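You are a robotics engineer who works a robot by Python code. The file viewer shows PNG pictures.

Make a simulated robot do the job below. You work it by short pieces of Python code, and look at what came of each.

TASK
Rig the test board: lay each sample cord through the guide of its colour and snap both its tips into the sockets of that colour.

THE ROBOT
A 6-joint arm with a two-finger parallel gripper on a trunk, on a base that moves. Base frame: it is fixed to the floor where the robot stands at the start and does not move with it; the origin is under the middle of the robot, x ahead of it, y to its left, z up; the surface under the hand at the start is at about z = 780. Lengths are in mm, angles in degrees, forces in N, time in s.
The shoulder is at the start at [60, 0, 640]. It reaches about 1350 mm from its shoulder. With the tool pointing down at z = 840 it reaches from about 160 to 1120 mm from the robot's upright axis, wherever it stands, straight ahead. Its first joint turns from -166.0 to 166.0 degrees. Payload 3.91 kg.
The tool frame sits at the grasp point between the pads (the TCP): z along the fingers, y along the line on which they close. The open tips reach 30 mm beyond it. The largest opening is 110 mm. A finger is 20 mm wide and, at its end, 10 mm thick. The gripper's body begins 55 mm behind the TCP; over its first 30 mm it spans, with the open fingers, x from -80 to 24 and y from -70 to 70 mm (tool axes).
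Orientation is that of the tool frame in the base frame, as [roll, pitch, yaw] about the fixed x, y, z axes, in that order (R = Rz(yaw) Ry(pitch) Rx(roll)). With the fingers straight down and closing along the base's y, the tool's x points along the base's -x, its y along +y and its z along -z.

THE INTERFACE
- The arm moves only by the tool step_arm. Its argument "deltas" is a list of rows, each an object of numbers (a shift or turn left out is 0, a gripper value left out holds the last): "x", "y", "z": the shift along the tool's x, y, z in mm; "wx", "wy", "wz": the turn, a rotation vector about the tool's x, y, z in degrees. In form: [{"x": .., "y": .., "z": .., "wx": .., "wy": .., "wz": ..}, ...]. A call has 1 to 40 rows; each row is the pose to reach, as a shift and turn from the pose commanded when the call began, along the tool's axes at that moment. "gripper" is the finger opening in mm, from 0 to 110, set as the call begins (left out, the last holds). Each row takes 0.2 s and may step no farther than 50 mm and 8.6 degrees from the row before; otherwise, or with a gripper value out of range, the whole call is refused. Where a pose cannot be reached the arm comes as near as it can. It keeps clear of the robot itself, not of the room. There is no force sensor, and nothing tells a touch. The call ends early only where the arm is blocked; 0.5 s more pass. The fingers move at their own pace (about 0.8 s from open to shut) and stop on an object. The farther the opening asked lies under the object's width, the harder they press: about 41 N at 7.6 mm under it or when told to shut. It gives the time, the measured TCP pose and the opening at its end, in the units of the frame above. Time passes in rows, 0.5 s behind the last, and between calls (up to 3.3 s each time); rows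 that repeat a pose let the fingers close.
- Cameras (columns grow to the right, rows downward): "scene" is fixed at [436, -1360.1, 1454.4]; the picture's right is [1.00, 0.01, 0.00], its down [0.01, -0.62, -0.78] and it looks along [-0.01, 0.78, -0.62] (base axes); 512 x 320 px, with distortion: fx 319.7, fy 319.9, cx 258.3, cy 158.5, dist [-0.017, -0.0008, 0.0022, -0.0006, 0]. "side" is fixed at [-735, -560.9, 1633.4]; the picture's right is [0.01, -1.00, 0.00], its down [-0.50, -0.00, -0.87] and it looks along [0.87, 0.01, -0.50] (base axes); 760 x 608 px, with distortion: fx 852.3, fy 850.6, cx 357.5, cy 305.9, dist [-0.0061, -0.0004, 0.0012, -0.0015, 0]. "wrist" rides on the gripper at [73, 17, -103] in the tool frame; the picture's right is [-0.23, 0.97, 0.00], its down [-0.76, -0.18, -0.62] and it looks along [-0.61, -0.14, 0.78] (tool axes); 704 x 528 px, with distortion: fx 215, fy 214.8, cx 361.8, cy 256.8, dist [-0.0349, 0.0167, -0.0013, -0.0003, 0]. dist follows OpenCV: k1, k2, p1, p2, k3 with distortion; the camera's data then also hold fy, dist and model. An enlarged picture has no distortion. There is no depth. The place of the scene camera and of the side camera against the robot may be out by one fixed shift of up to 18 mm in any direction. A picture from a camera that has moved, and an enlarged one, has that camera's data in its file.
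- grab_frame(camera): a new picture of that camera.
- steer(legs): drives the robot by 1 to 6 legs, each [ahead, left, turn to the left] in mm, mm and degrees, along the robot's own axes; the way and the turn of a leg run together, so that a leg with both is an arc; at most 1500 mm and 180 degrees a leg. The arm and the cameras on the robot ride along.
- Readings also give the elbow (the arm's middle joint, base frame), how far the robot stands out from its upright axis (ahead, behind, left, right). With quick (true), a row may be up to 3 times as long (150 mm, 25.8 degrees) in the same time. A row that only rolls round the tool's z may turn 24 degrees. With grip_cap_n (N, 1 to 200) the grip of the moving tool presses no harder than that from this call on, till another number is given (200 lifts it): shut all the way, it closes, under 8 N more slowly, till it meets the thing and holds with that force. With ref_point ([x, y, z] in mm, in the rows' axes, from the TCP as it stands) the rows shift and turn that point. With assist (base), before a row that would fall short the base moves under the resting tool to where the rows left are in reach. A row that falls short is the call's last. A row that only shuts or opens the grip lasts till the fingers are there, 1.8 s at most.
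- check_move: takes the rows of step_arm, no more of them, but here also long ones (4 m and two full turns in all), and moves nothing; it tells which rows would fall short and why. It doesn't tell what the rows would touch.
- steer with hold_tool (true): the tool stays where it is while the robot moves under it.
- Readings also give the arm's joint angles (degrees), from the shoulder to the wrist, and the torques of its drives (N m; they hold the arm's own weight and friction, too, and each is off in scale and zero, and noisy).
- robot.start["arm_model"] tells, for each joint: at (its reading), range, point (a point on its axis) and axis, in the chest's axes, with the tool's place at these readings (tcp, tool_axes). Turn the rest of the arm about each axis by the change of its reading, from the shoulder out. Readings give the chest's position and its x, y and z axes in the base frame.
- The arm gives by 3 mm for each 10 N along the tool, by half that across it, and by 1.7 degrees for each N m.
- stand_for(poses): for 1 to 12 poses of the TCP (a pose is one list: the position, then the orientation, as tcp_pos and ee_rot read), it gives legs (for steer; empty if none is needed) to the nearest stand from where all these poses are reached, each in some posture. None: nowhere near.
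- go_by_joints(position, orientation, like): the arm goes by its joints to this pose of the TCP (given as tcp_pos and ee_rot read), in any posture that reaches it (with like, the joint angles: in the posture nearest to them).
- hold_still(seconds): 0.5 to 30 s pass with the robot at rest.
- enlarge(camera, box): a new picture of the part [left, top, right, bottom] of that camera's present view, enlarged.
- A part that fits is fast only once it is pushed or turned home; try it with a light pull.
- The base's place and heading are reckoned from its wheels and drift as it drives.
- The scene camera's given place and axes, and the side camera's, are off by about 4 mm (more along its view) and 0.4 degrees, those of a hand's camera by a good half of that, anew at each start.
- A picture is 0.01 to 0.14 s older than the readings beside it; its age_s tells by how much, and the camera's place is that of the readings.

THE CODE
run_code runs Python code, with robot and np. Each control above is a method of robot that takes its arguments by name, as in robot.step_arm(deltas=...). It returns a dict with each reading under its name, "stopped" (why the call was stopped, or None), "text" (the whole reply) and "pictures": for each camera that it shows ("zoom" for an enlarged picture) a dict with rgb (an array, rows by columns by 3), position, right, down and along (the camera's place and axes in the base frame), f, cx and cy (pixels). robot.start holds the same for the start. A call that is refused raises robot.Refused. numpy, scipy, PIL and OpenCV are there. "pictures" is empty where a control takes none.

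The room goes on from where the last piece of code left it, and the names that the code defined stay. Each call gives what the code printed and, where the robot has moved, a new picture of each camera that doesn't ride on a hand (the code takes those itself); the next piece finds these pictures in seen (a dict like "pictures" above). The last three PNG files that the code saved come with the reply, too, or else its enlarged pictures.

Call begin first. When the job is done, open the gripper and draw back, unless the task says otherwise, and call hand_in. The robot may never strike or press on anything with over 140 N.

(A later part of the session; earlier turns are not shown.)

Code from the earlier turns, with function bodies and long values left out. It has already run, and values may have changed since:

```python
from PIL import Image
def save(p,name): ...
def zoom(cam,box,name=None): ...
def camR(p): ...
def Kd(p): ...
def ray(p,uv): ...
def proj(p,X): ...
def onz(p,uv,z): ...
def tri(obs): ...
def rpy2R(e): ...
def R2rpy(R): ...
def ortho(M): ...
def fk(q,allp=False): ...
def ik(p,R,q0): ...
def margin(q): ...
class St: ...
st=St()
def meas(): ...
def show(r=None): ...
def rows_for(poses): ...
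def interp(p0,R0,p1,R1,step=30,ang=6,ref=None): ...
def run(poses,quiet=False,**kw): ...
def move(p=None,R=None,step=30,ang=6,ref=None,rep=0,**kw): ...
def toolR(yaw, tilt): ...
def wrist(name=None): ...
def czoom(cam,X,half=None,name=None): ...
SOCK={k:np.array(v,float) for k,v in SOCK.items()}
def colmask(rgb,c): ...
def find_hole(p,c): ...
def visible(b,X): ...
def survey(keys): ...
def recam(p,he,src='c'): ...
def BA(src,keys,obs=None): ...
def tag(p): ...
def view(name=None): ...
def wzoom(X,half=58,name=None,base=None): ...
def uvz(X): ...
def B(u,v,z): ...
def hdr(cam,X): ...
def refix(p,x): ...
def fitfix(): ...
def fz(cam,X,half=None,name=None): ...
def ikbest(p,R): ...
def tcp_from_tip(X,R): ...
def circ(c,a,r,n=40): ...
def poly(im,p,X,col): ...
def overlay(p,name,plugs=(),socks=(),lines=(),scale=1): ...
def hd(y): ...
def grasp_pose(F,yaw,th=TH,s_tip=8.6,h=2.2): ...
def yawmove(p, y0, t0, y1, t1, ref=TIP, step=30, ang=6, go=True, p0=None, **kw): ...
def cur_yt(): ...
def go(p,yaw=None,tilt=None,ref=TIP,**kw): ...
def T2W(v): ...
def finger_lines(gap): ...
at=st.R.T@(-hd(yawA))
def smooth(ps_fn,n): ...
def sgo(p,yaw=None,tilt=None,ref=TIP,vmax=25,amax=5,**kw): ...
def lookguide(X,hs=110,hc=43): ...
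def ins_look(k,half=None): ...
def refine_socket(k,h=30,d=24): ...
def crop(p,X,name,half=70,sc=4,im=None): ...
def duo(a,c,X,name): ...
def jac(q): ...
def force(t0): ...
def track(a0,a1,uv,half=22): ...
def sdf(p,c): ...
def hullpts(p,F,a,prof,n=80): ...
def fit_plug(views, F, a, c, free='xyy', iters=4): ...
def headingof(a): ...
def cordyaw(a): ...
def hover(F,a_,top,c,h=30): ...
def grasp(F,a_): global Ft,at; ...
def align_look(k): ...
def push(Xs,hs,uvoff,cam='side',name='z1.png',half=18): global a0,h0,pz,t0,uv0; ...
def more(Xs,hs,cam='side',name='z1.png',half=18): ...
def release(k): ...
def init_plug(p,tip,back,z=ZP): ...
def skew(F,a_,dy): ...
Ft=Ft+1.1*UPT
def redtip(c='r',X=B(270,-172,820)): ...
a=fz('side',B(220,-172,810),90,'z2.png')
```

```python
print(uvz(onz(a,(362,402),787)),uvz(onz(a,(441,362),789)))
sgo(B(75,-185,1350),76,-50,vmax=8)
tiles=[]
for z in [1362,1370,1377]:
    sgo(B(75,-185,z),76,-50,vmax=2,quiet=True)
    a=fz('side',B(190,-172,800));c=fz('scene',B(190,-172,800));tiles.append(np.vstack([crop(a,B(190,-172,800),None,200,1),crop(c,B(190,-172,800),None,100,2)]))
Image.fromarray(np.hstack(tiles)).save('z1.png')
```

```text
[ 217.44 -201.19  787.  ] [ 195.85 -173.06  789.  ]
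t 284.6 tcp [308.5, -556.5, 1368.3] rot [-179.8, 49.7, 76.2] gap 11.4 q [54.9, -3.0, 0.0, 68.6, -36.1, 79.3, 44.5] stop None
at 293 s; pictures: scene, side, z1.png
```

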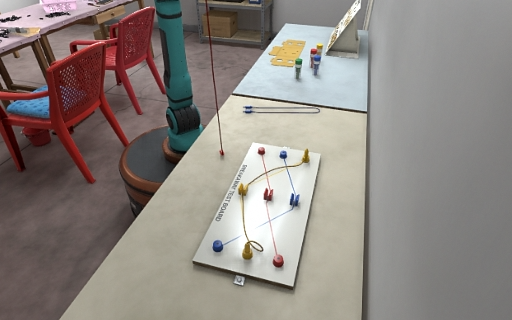

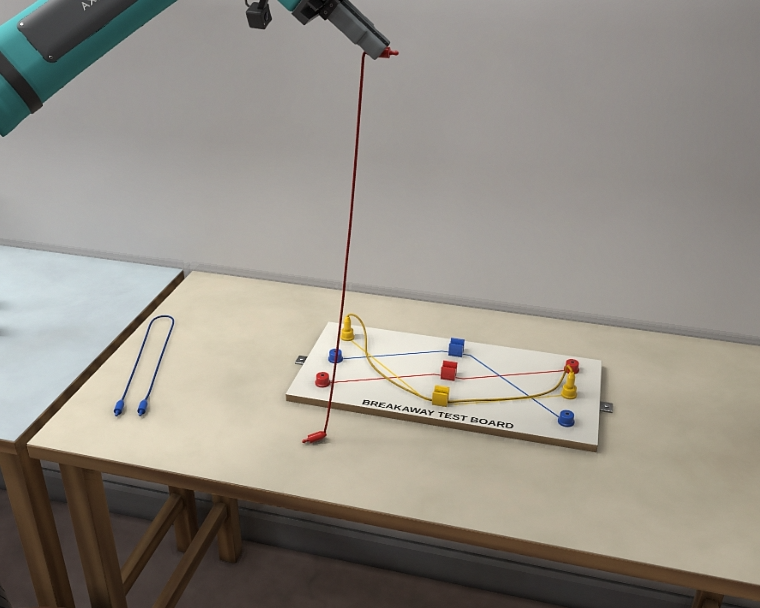

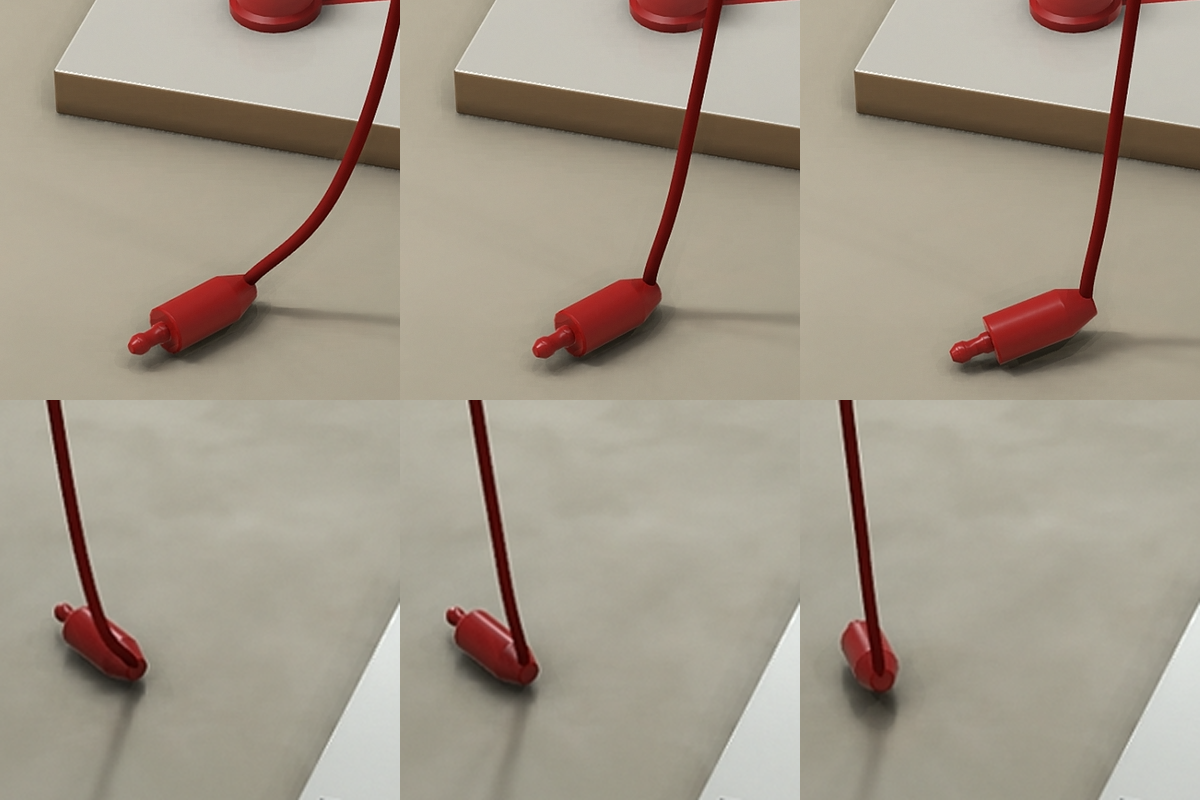

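```python
tiles=[]
for u,v,z in [(62,-215,1377),(50,-225,1376),(50,-215,1355)]:
    sgo(B(u,v,z),76,-50,vmax=2.5,quiet=True)
    a=fz('side',B(180,-190,800));c=fz('scene',B(180,-190,800));tiles.append(np.vstack([crop(a,B(180,-190,800),None,200,1),crop(c,B(180,-190,800),None,100,2)]))
Image.fromarray(np.hstack(tiles)).save('z1.png');save(a,'z2.png')
```

```text
at 306 s; pictures: scene, side, z1.png, z2.png
```

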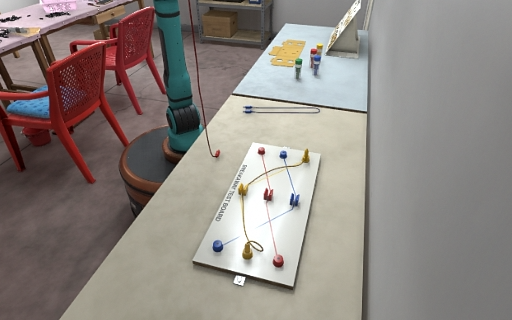

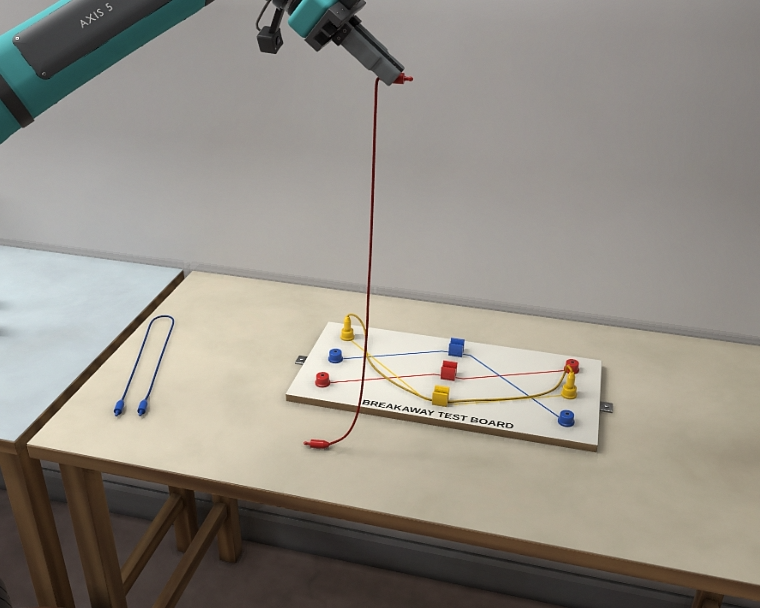

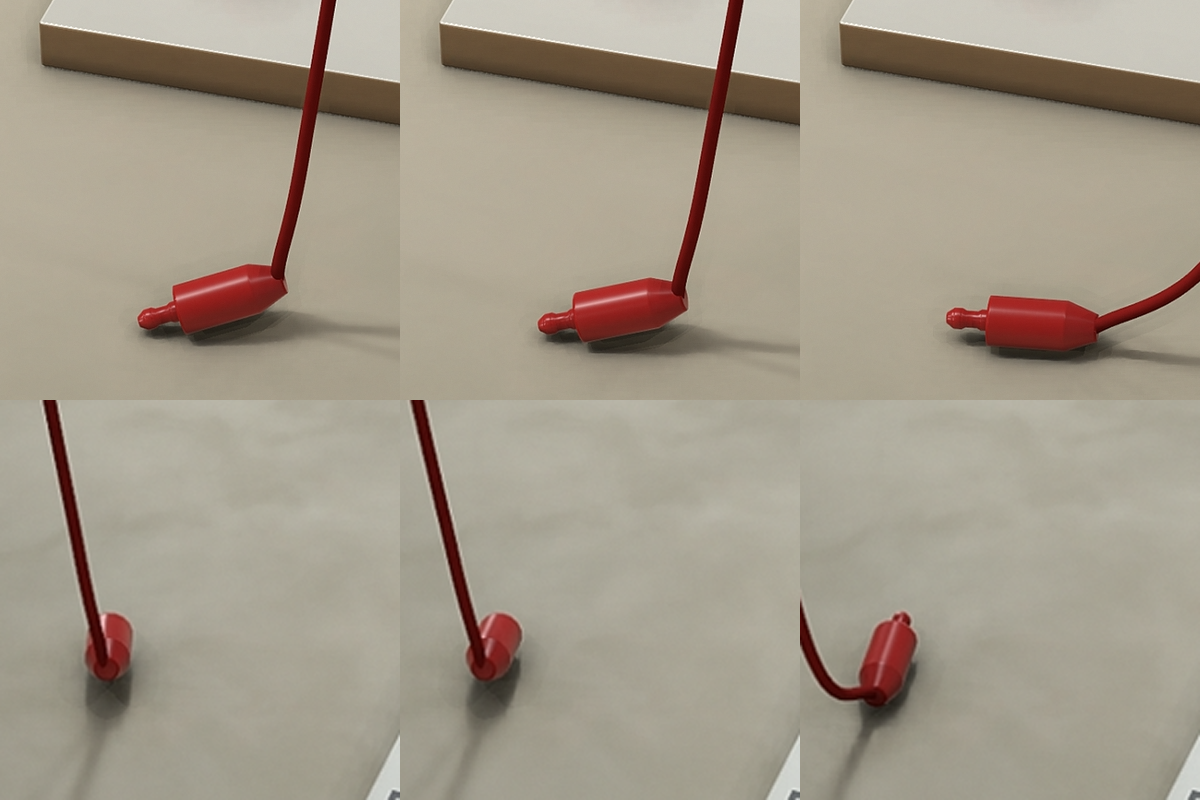

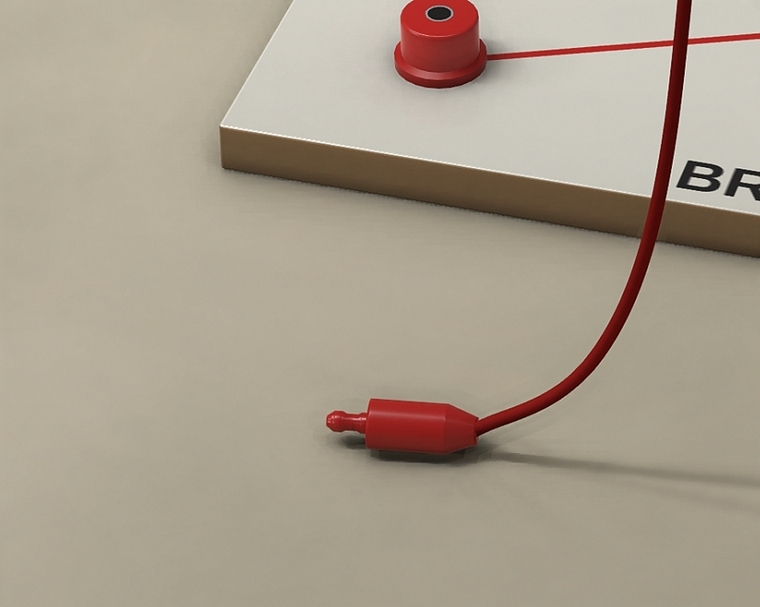

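```python
print(uvz(onz(a,(327,420),787)),uvz(onz(a,(477,432),787)))
sgo(B(45,-150,1303),76,-40,vmax=10,quiet=True)
sgo(B(62,-75,1255),76,-25,vmax=10,quiet=True)
sgo(B(60,-15,1196),76,-10,vmax=10,quiet=True)
sgo(B(15,28,1137),76,0,vmax=10)
a,a2=lookguide(B(80,-70,830),130,55)
wzoom(B(70,-50,800),100,'z3.png');
```

```text
[ 183.74 -223.57  787.  ] [ 145.35 -217.96  787.  ]
t 320.3 tcp [493.7, -694.8, 1167.3] rot [-179.8, -0.2, 76.0] gap 11.4 q [58.2, 27.4, 0.0, 42.3, 0.1, 110.1, 45.9] stop None
at 320 s; pictures: scene, side, z1.png, z2.png, z3.png
```

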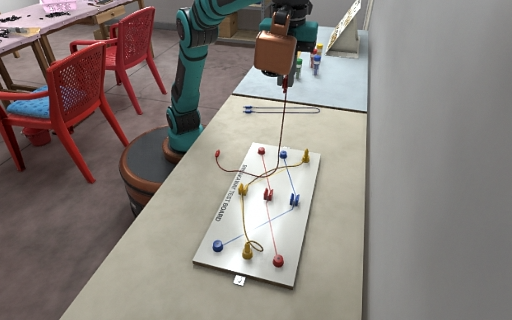

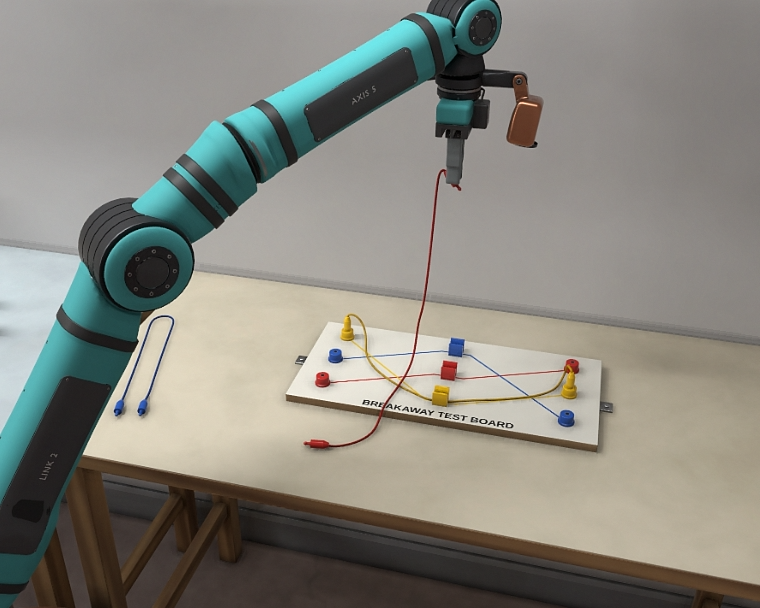

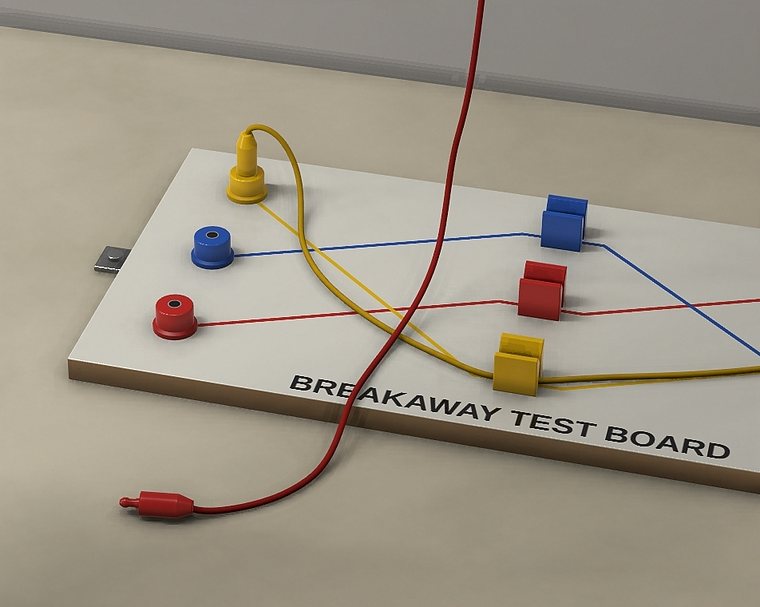

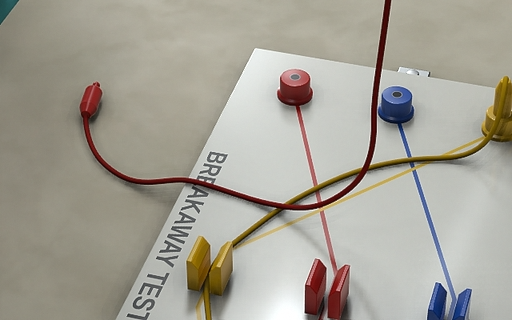

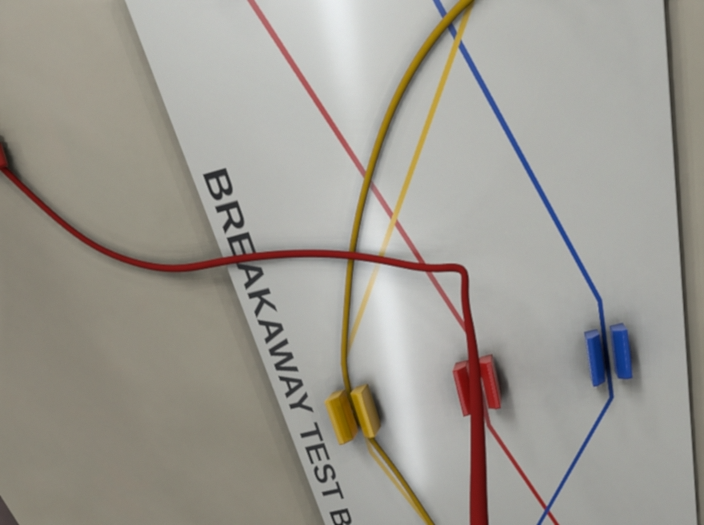

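```python
sgo(B(-25,36,1102),76,0,vmax=8,quiet=True)
sgo(B(-68,20,1072),76,0,vmax=8)
a,a2=lookguide(B(25,-10,820),80,43)
wzoom(B(20,0,800),60,'z3.png');
```

```text
t 325.1 tcp [463.4, -769.6, 1103.1] rot [-179.8, -0.2, 76.0] gap 11.4 q [62.4, 31.5, 0.0, 42.9, 0.1, 105.5, 41.6] stop None
at 325 s; pictures: scene, side, z1.png, z2.png, z3.png
```

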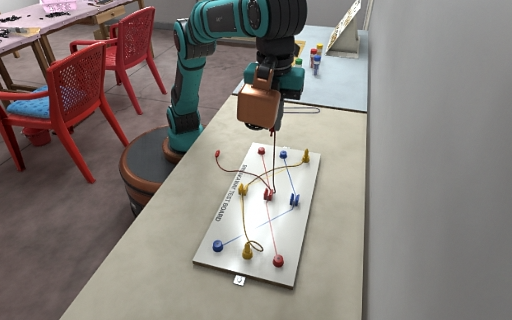

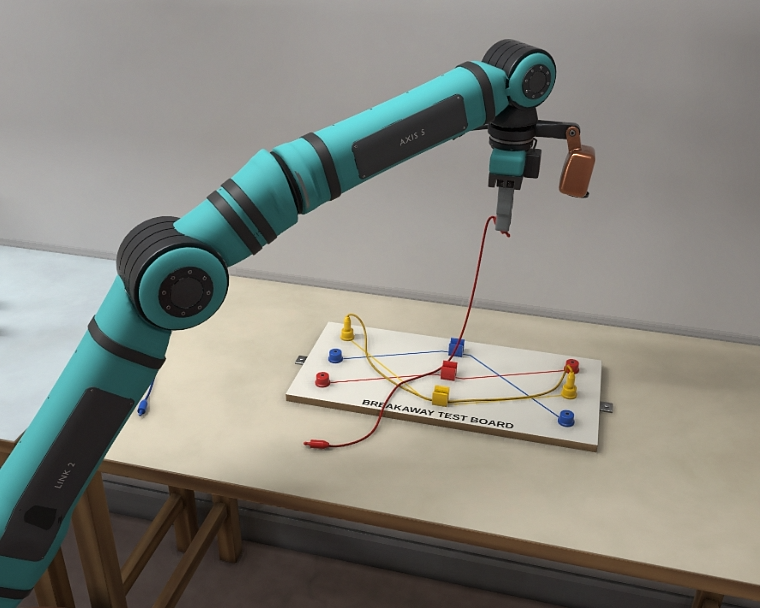

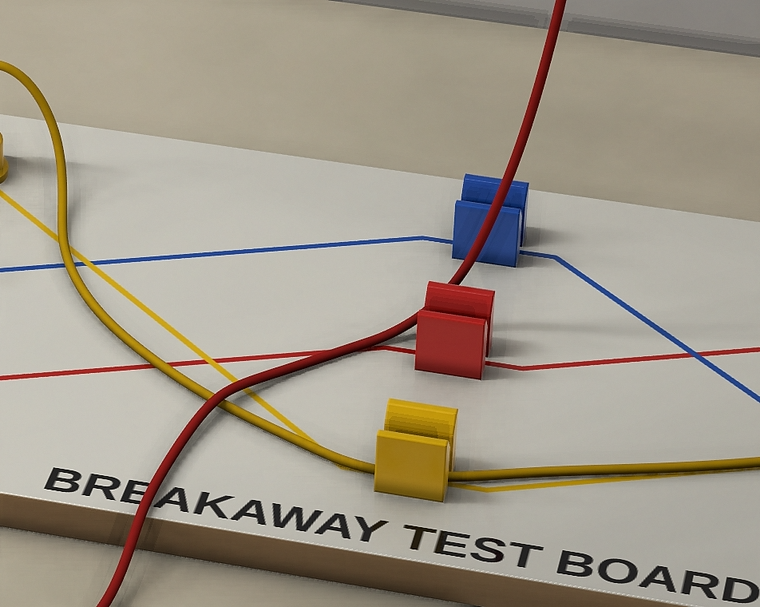

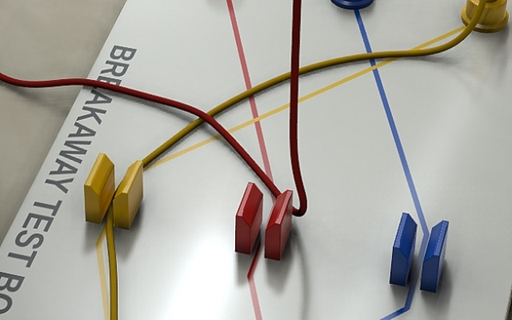

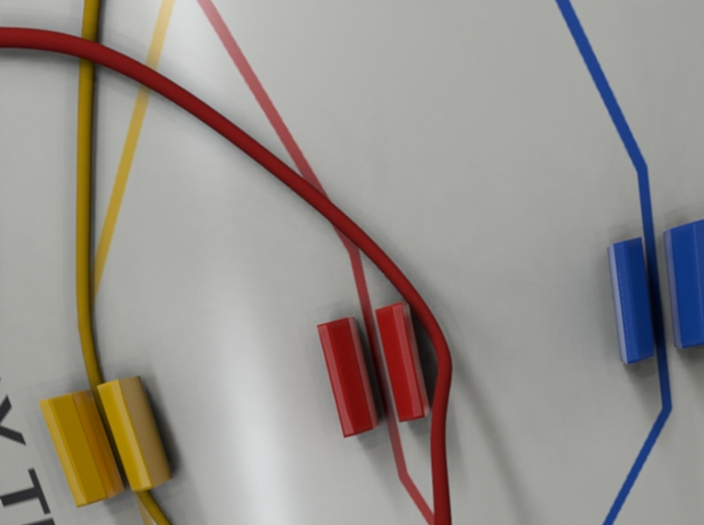

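```python
sgo(B(-62,20,1105),76,0,vmax=6,quiet=True)
sgo(B(-68,-8,1105),76,0,vmax=6,quiet=True)
sgo(B(-74,-8,1088),76,0,vmax=5)
a,a2=lookguide(B(25,-10,820),80,43)
wzoom(B(20,0,800),60,'z3.png');
```

```text
t 330.7 tcp [433.6, -770.2, 1119.3] rot [-179.8, -0.2, 76.0] gap 11.4 q [64.1, 30.3, 0.0, 43.1, 0.1, 106.5, 39.9] stop None
at 331 s; pictures: scene, side, z1.png, z2.png, z3.png
```

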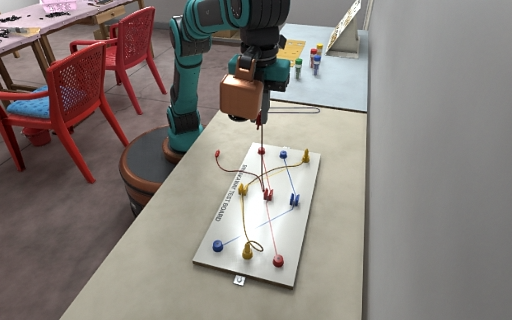

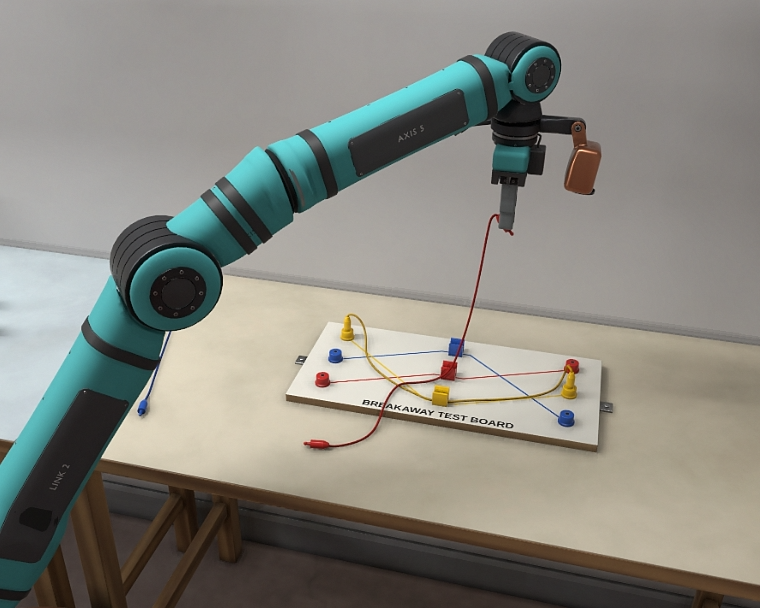

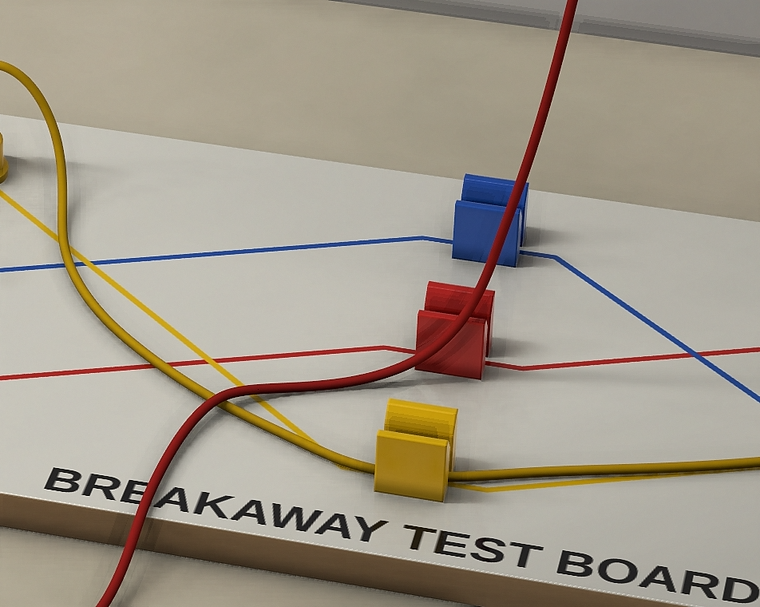

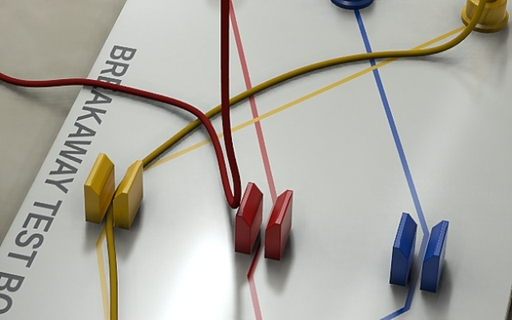

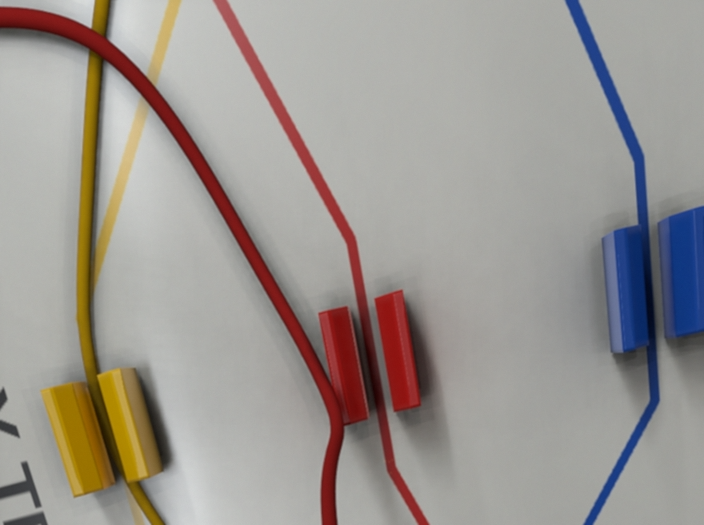

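```python
sgo(B(-64,-8,1112),76,0,vmax=6,quiet=True)
sgo(B(-64,13,1112),76,0,vmax=5,quiet=True)
sgo(B(-66,13,1099),76,0,vmax=4)
a,a2=lookguide(B(25,-10,820),80,43)
wzoom(B(20,0,800),60,'z3.png');
```

```text
t 336.5 tcp [457.5, -767.1, 1129.3] rot [-179.8, -0.2, 76.0] gap 11.4 q [62.7, 32.4, 0.0, 38.3, 0.1, 109.2, 41.3] stop None
at 337 s; pictures: scene, side, z1.png, z2.png, z3.png
```

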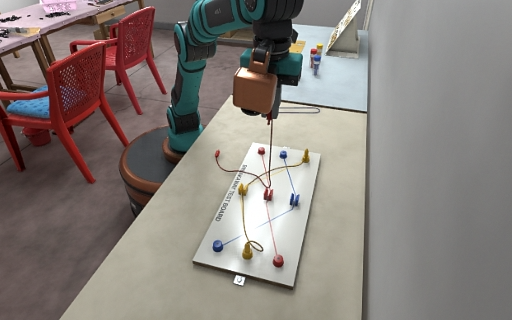

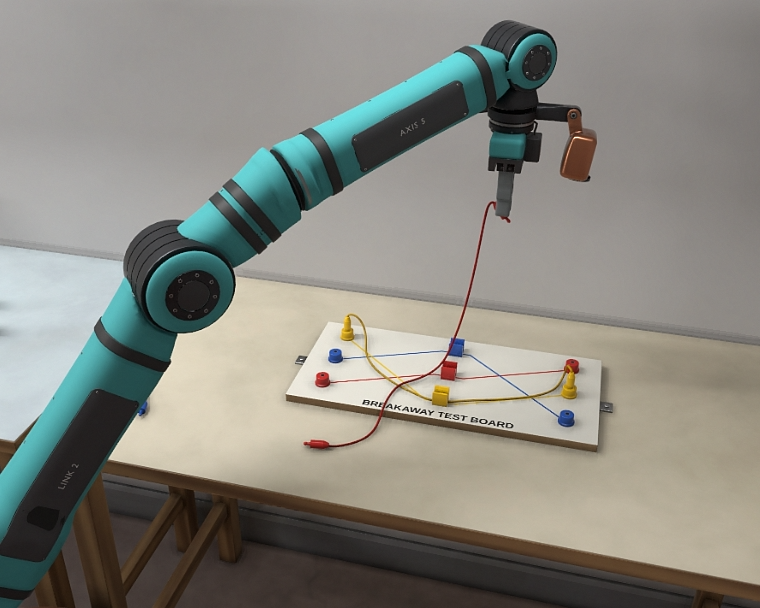

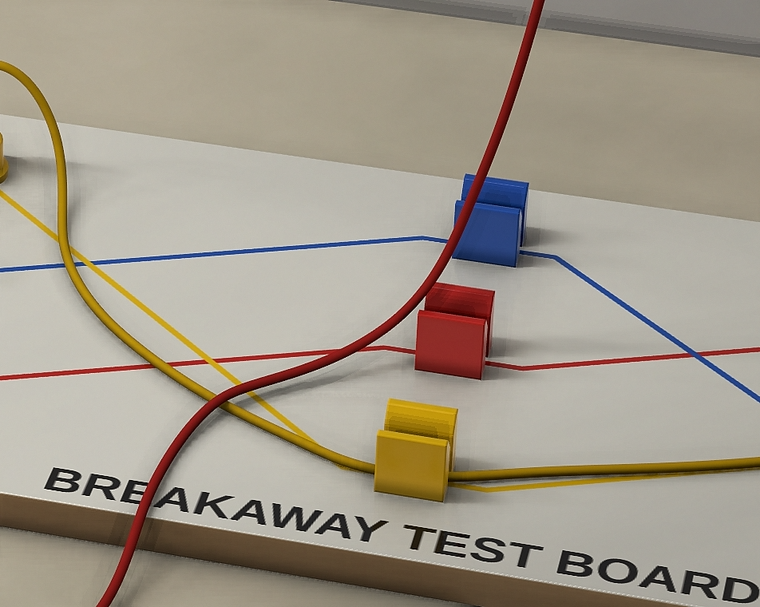

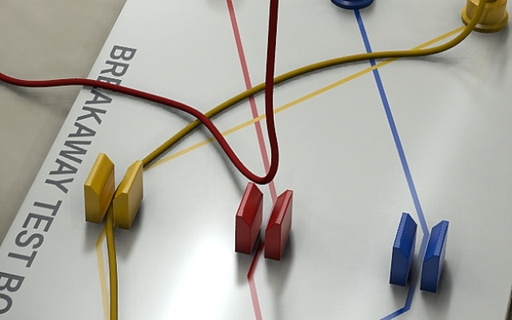

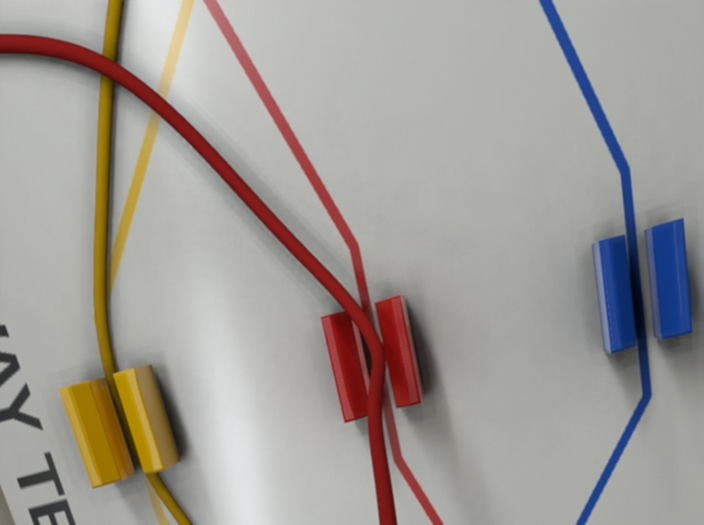

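```python
sgo(B(-72,11,1078),76,0,vmax=4,quiet=True)
sgo(B(-98,5,1045),76,0,vmax=6)
a,a2=lookguide(B(15,-10,820),80,43)
wzoom(B(10,0,800),60,'z3.png');
```

```text
t 341.5 tcp [441.0, -797.5, 1075.4] rot [-179.8, -0.2, 76.0] gap 11.4 q [64.5, 32.2, 0.0, 44.7, 0.1, 103.0, 39.5] stop None
at 342 s; pictures: scene, side, z1.png, z2.png, z3.png
```

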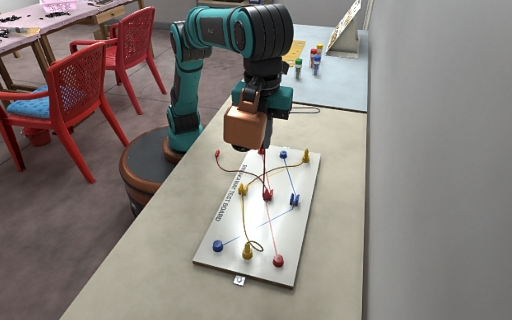

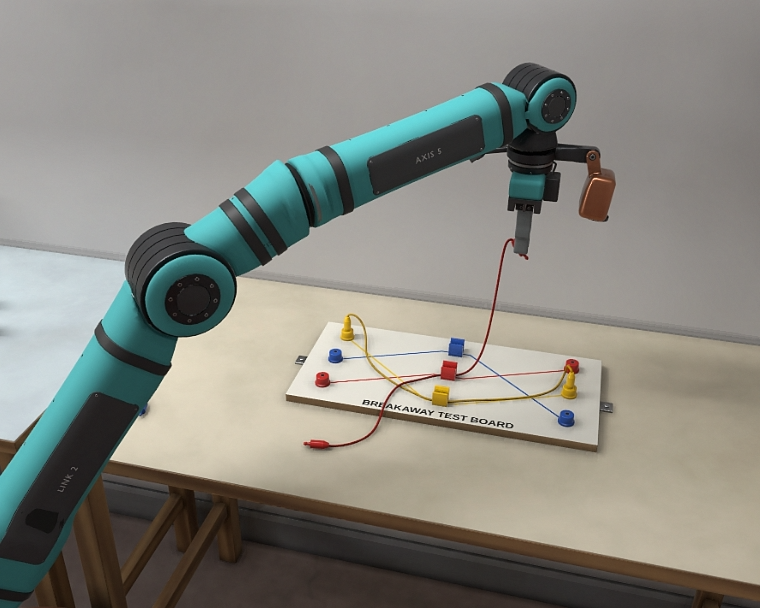

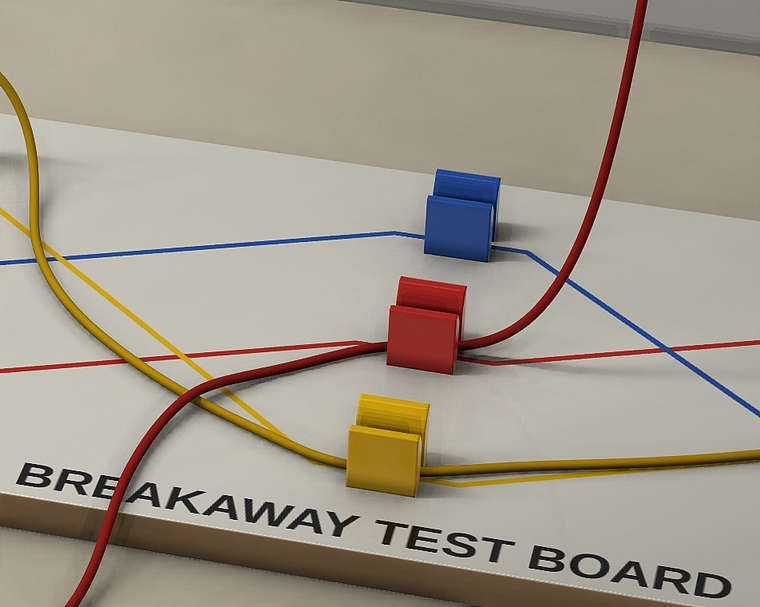

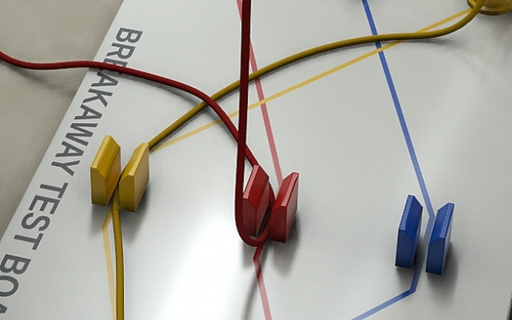

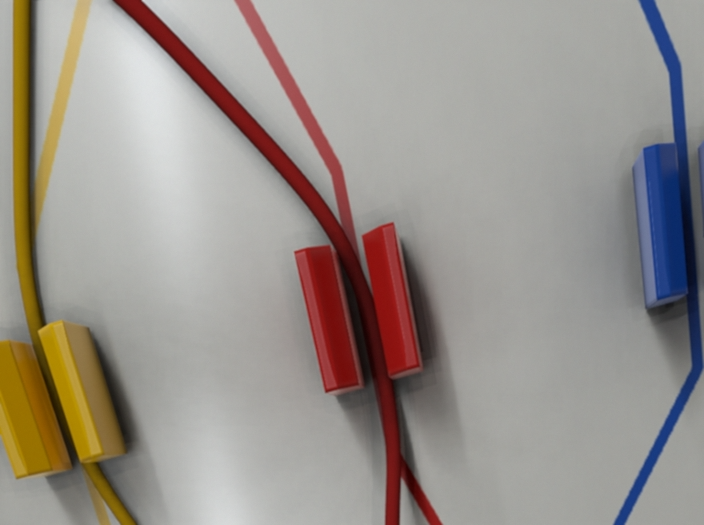

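```python
sgo(B(-140,28,985),62,10,vmax=12,quiet=True)
sgo(B(-172,55,925),40,28,vmax=12,quiet=True)
k='rR'
sgo(SOCK[k]+[0,0,62],31,40,ref=Ft,vmax=10)
X,p=refine_socket(k,46,28)
overlay(p,'z1.png',[(T2W(Ft),st.R@at)],[SOCK[k]])
a=fz('side',SOCK[k]+[0,0,20],90,'z2.png');c=fz('scene',SOCK[k]+[-30,0,20],50,'z3.png')
```

```text
NOT MOVED, margin 2.7188643652457074 [ 70.95  49.31   0.    30.62  27.56 108.64  76.02]
NOT MOVED, margin 1.0370121555844491 [ 73.45  52.28   0.    32.52  39.75 103.25  82.2 ]
NOT MOVED, margin -99 [ 67.92  62.04   0.     9.31   8.44 114.65  53.22]
hole ((355.51898193359375, 266.61590576171875), (31.259334564208984, 34.36228942871094), 47.53119659423828) [ 485.71 -915.69  811.01] [ 1.22 -0.75  0.  ]
at 344 s; pictures: scene, side, z1.png, z2.png, z3.png
```

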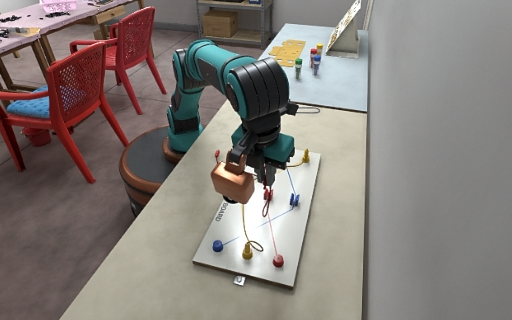

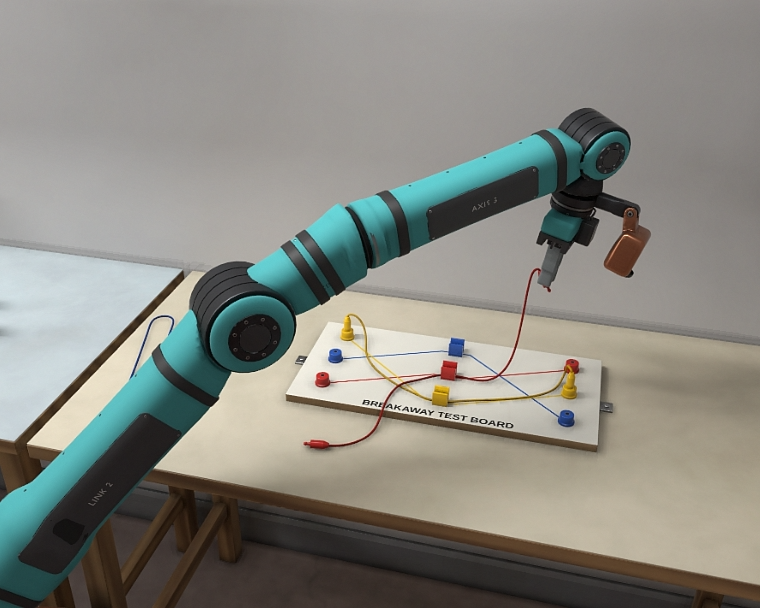

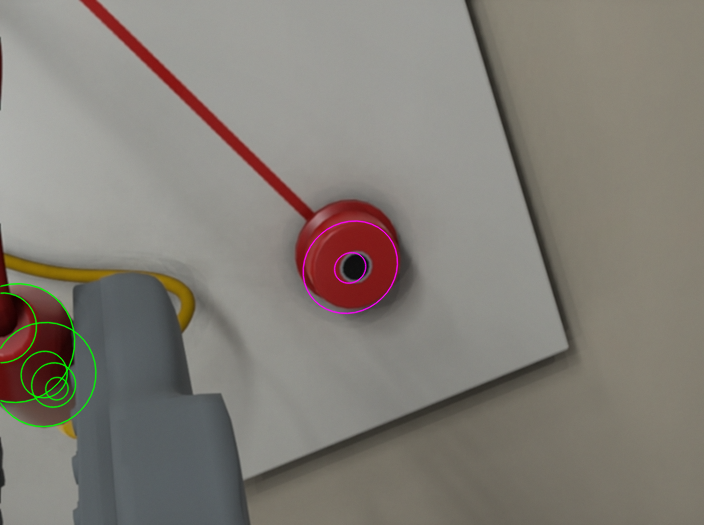

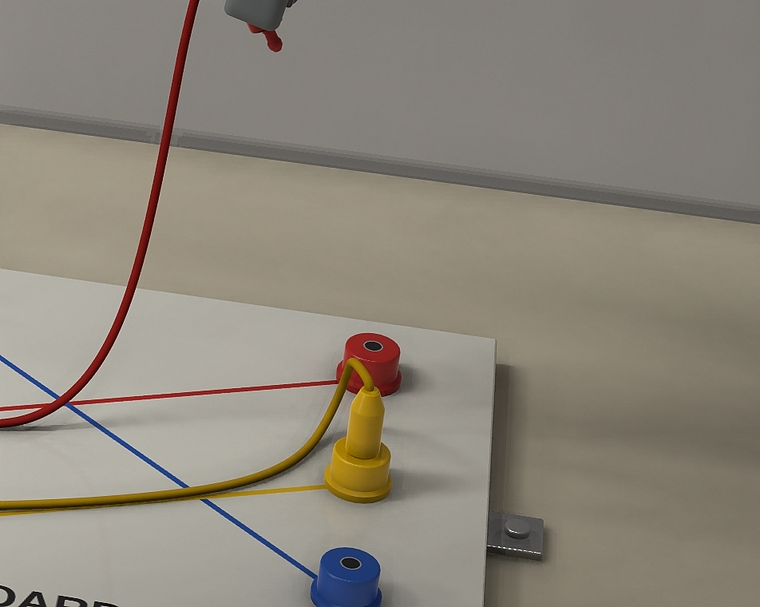

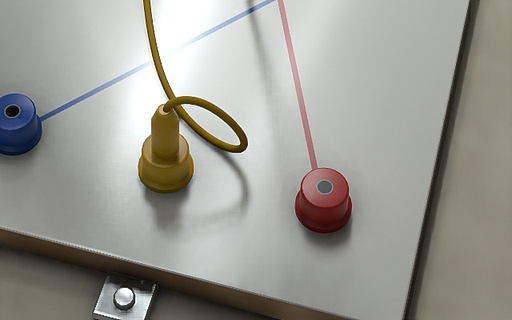

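```python
_sgo=sgo
def sgo(*a,**k):
    r=_sgo(*a,**k)
    if r is None: raise RuntimeError('refused by margin check')
    if r['stopped']: raise RuntimeError('stopped')
    return r
sgo(B(-155,42,955),36,12,vmax=12,quiet=True)
sgo(B(-175,58,915),28,28,vmax=12,quiet=True)
sgo(SOCK[k]+[0,0,62],28,40,ref=Ft,vmax=10)
X,p=refine_socket(k,46,28)
overlay(p,'z1.png',[(T2W(Ft),st.R@at)],[SOCK[k]])
a=fz('side',SOCK[k]+[0,0,20],90,'z2.png');c=fz('scene',SOCK[k]+[-30,0,20],50,'z3.png')
```

```text
t 350.3 tcp [463.2, -924.1, 905.5] rot [180.0, -40.1, 28.1] gap 11.4 q [73.8, 48.7, 0.0, 38.5, 39.7, 99.4, 82.5] stop None
hole ((355.0022277832031, 257.39971923828125), (49.11935043334961, 50.55754852294922), 48.7235107421875) [ 485.57 -914.84  811.01] [1.08 0.1  0.  ]
at 352 s; pictures: scene, side, z1.png, z2.png, z3.png
```

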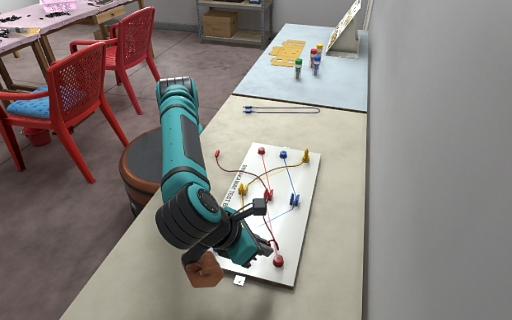

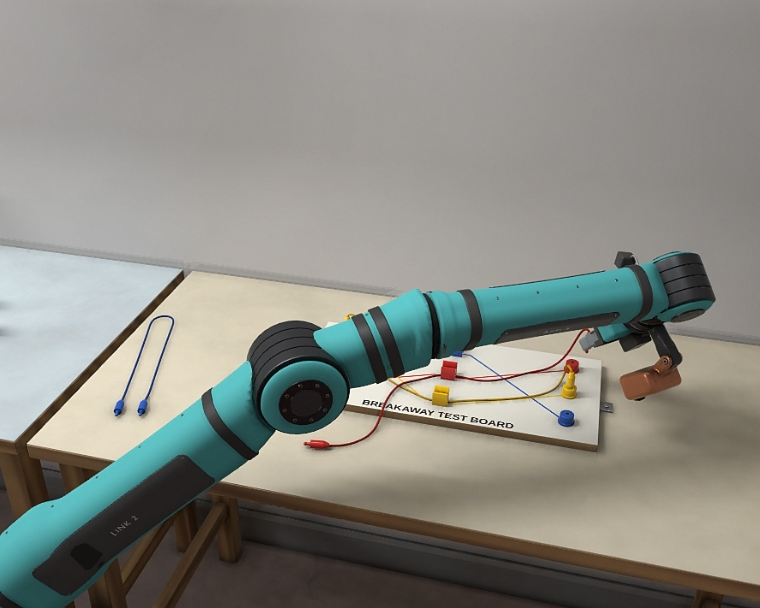

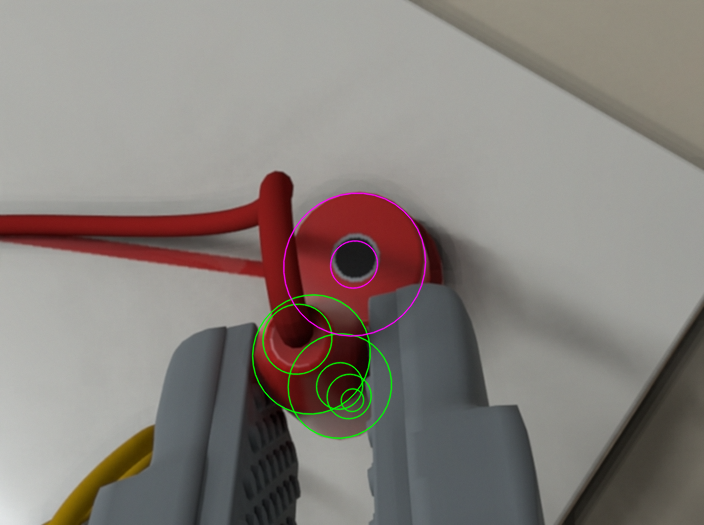

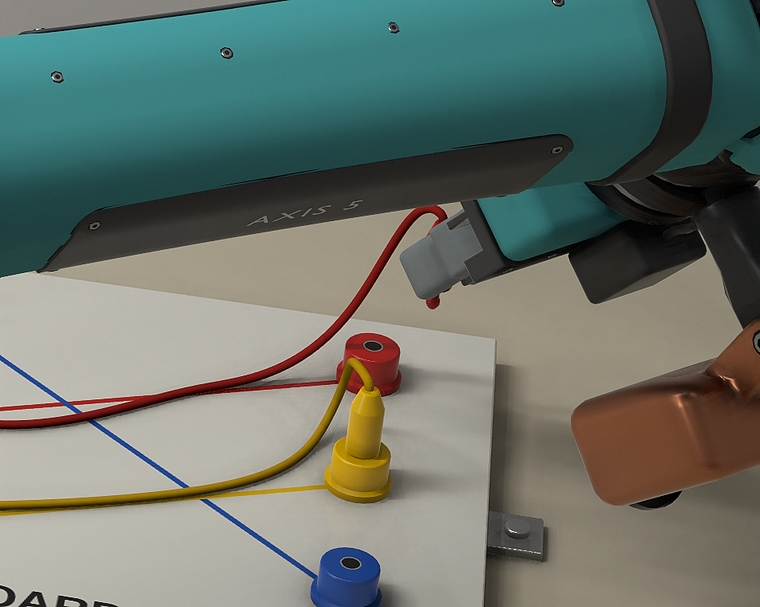

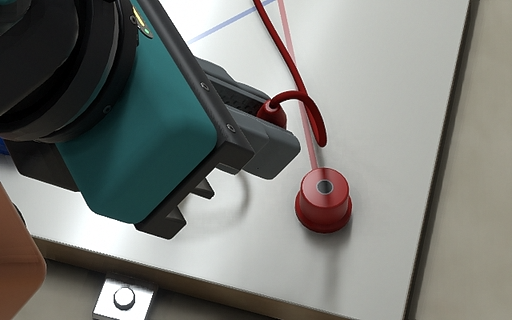

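```python
Xs=X+[0,0.4,0]
sgo(Xs+[0,0,35],ref=Ft,vmax=8,quiet=True)
sgo(Xs+[0,0,14],ref=Ft,vmax=5)
A,C=align_look(k)
a=fz('side',SOCK[k]+[-30,0,20],80,'z2.png');overlay(wzoom(T2W(Ft),90),'z3.png',[(T2W(Ft),st.R@at)],[Xs]);
```

```text
t 355.3 tcp [464.2, -922.5, 856.6] rot [180.0, -40.1, 28.1] gap 11.4 q [73.7, 47.8, 0.0, 45.3, 39.3, 94.8, 78.8] stop None
pred hole [285.06 420.17] axis point at ball height [295.59 350.64] px/mm 13.458327840256906
pred hole [299.22 397.29] axis point at ball height [303.27 341.38] px/mm 14.928850507902137
at 355 s; pictures: scene, side, z4.png, z2.png, z3.png
```

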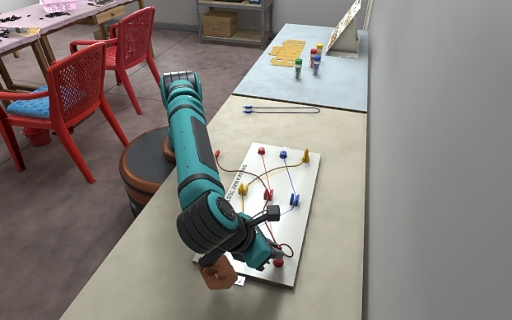

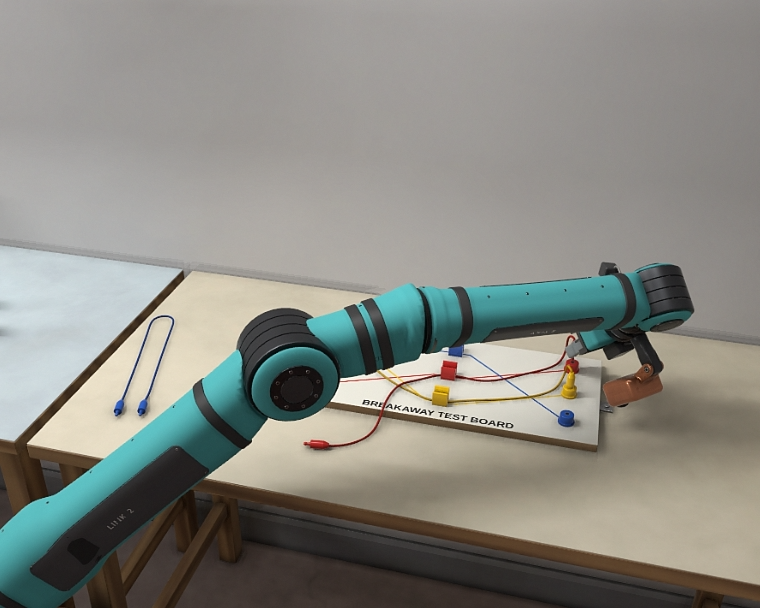

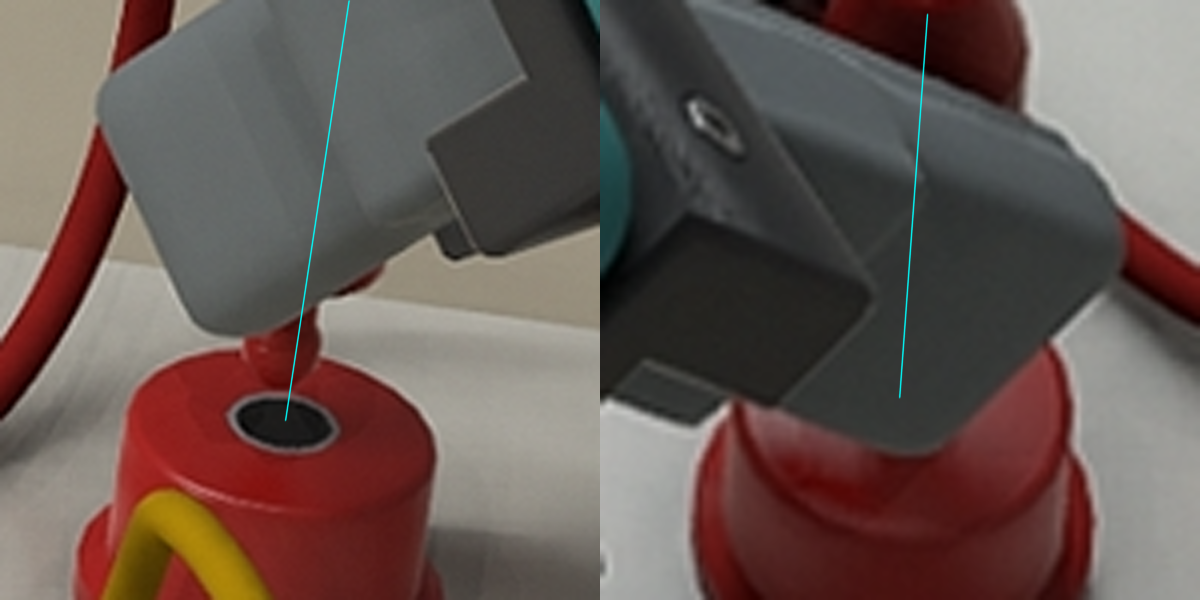

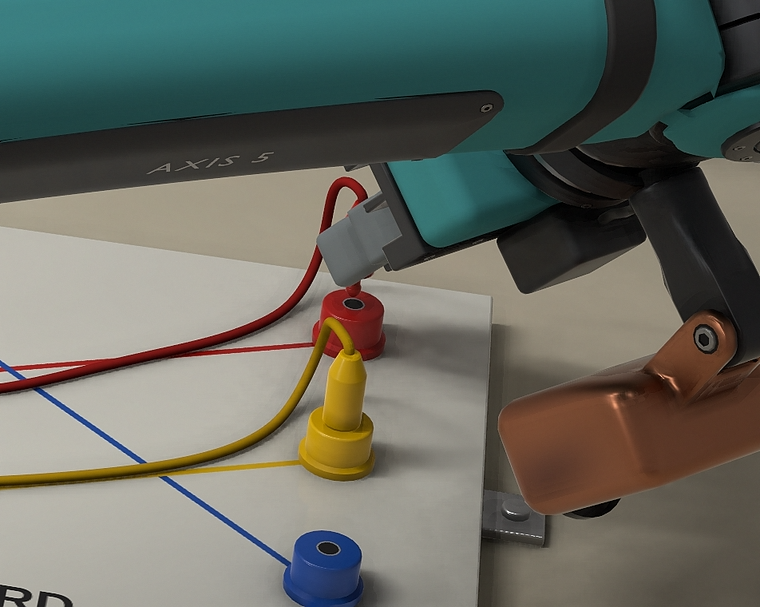

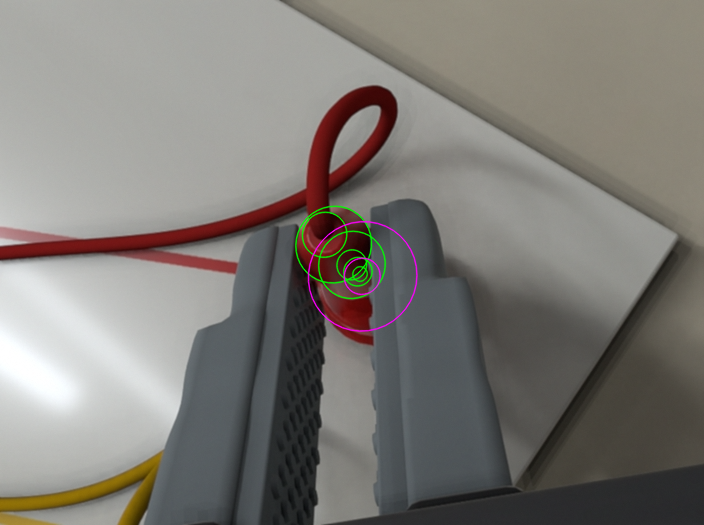

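```python
Xs=Xs+[0,-0.8,0]
sgo(Xs+[0,0,13],ref=Ft,vmax=3,quiet=True)
push(Xs,[9.5,6.5,3.5,1.5,0,-1.5,-3,-4.5],[28,-52],half=16)
```

```text
cmd 9.5 seen 10.16 side -0.86 F [-0.18 -0.2  -0.34] [465.1, -922.8, 852.0] None
cmd 6.5 seen 7.84 side -1.03 F [0.31 0.37 2.13] [464.9, -923.3, 851.2] None
cmd 3.5 seen 4.75 side -1.38 F [0.74 0.26 3.71] [465.4, -923.2, 847.7] None
cmd 1.5 seen 3.54 side -1.55 F [ 1.42 -0.34  6.4 ] [464.5, -922.5, 847.7] None
cmd 0 seen 2.08 side -1.72 F [ 1.9  -0.45  9.36] [464.4, -923.3, 846.7] None
cmd -1.5 seen -0.24 side -1.89 F [ 1.67 -0.81  7.32] [464.8, -922.4, 844.0] None
cmd -3 seen -1.1 side -2.15 F [1.54 0.17 7.88] [465.8, -923.6, 843.3] None
cmd -4.5 seen -2.82 side -2.41 F [ 1.82 -0.34  8.8 ] [464.8, -923.3, 841.6] None
at 361 s; pictures: scene, side, z1.png
```

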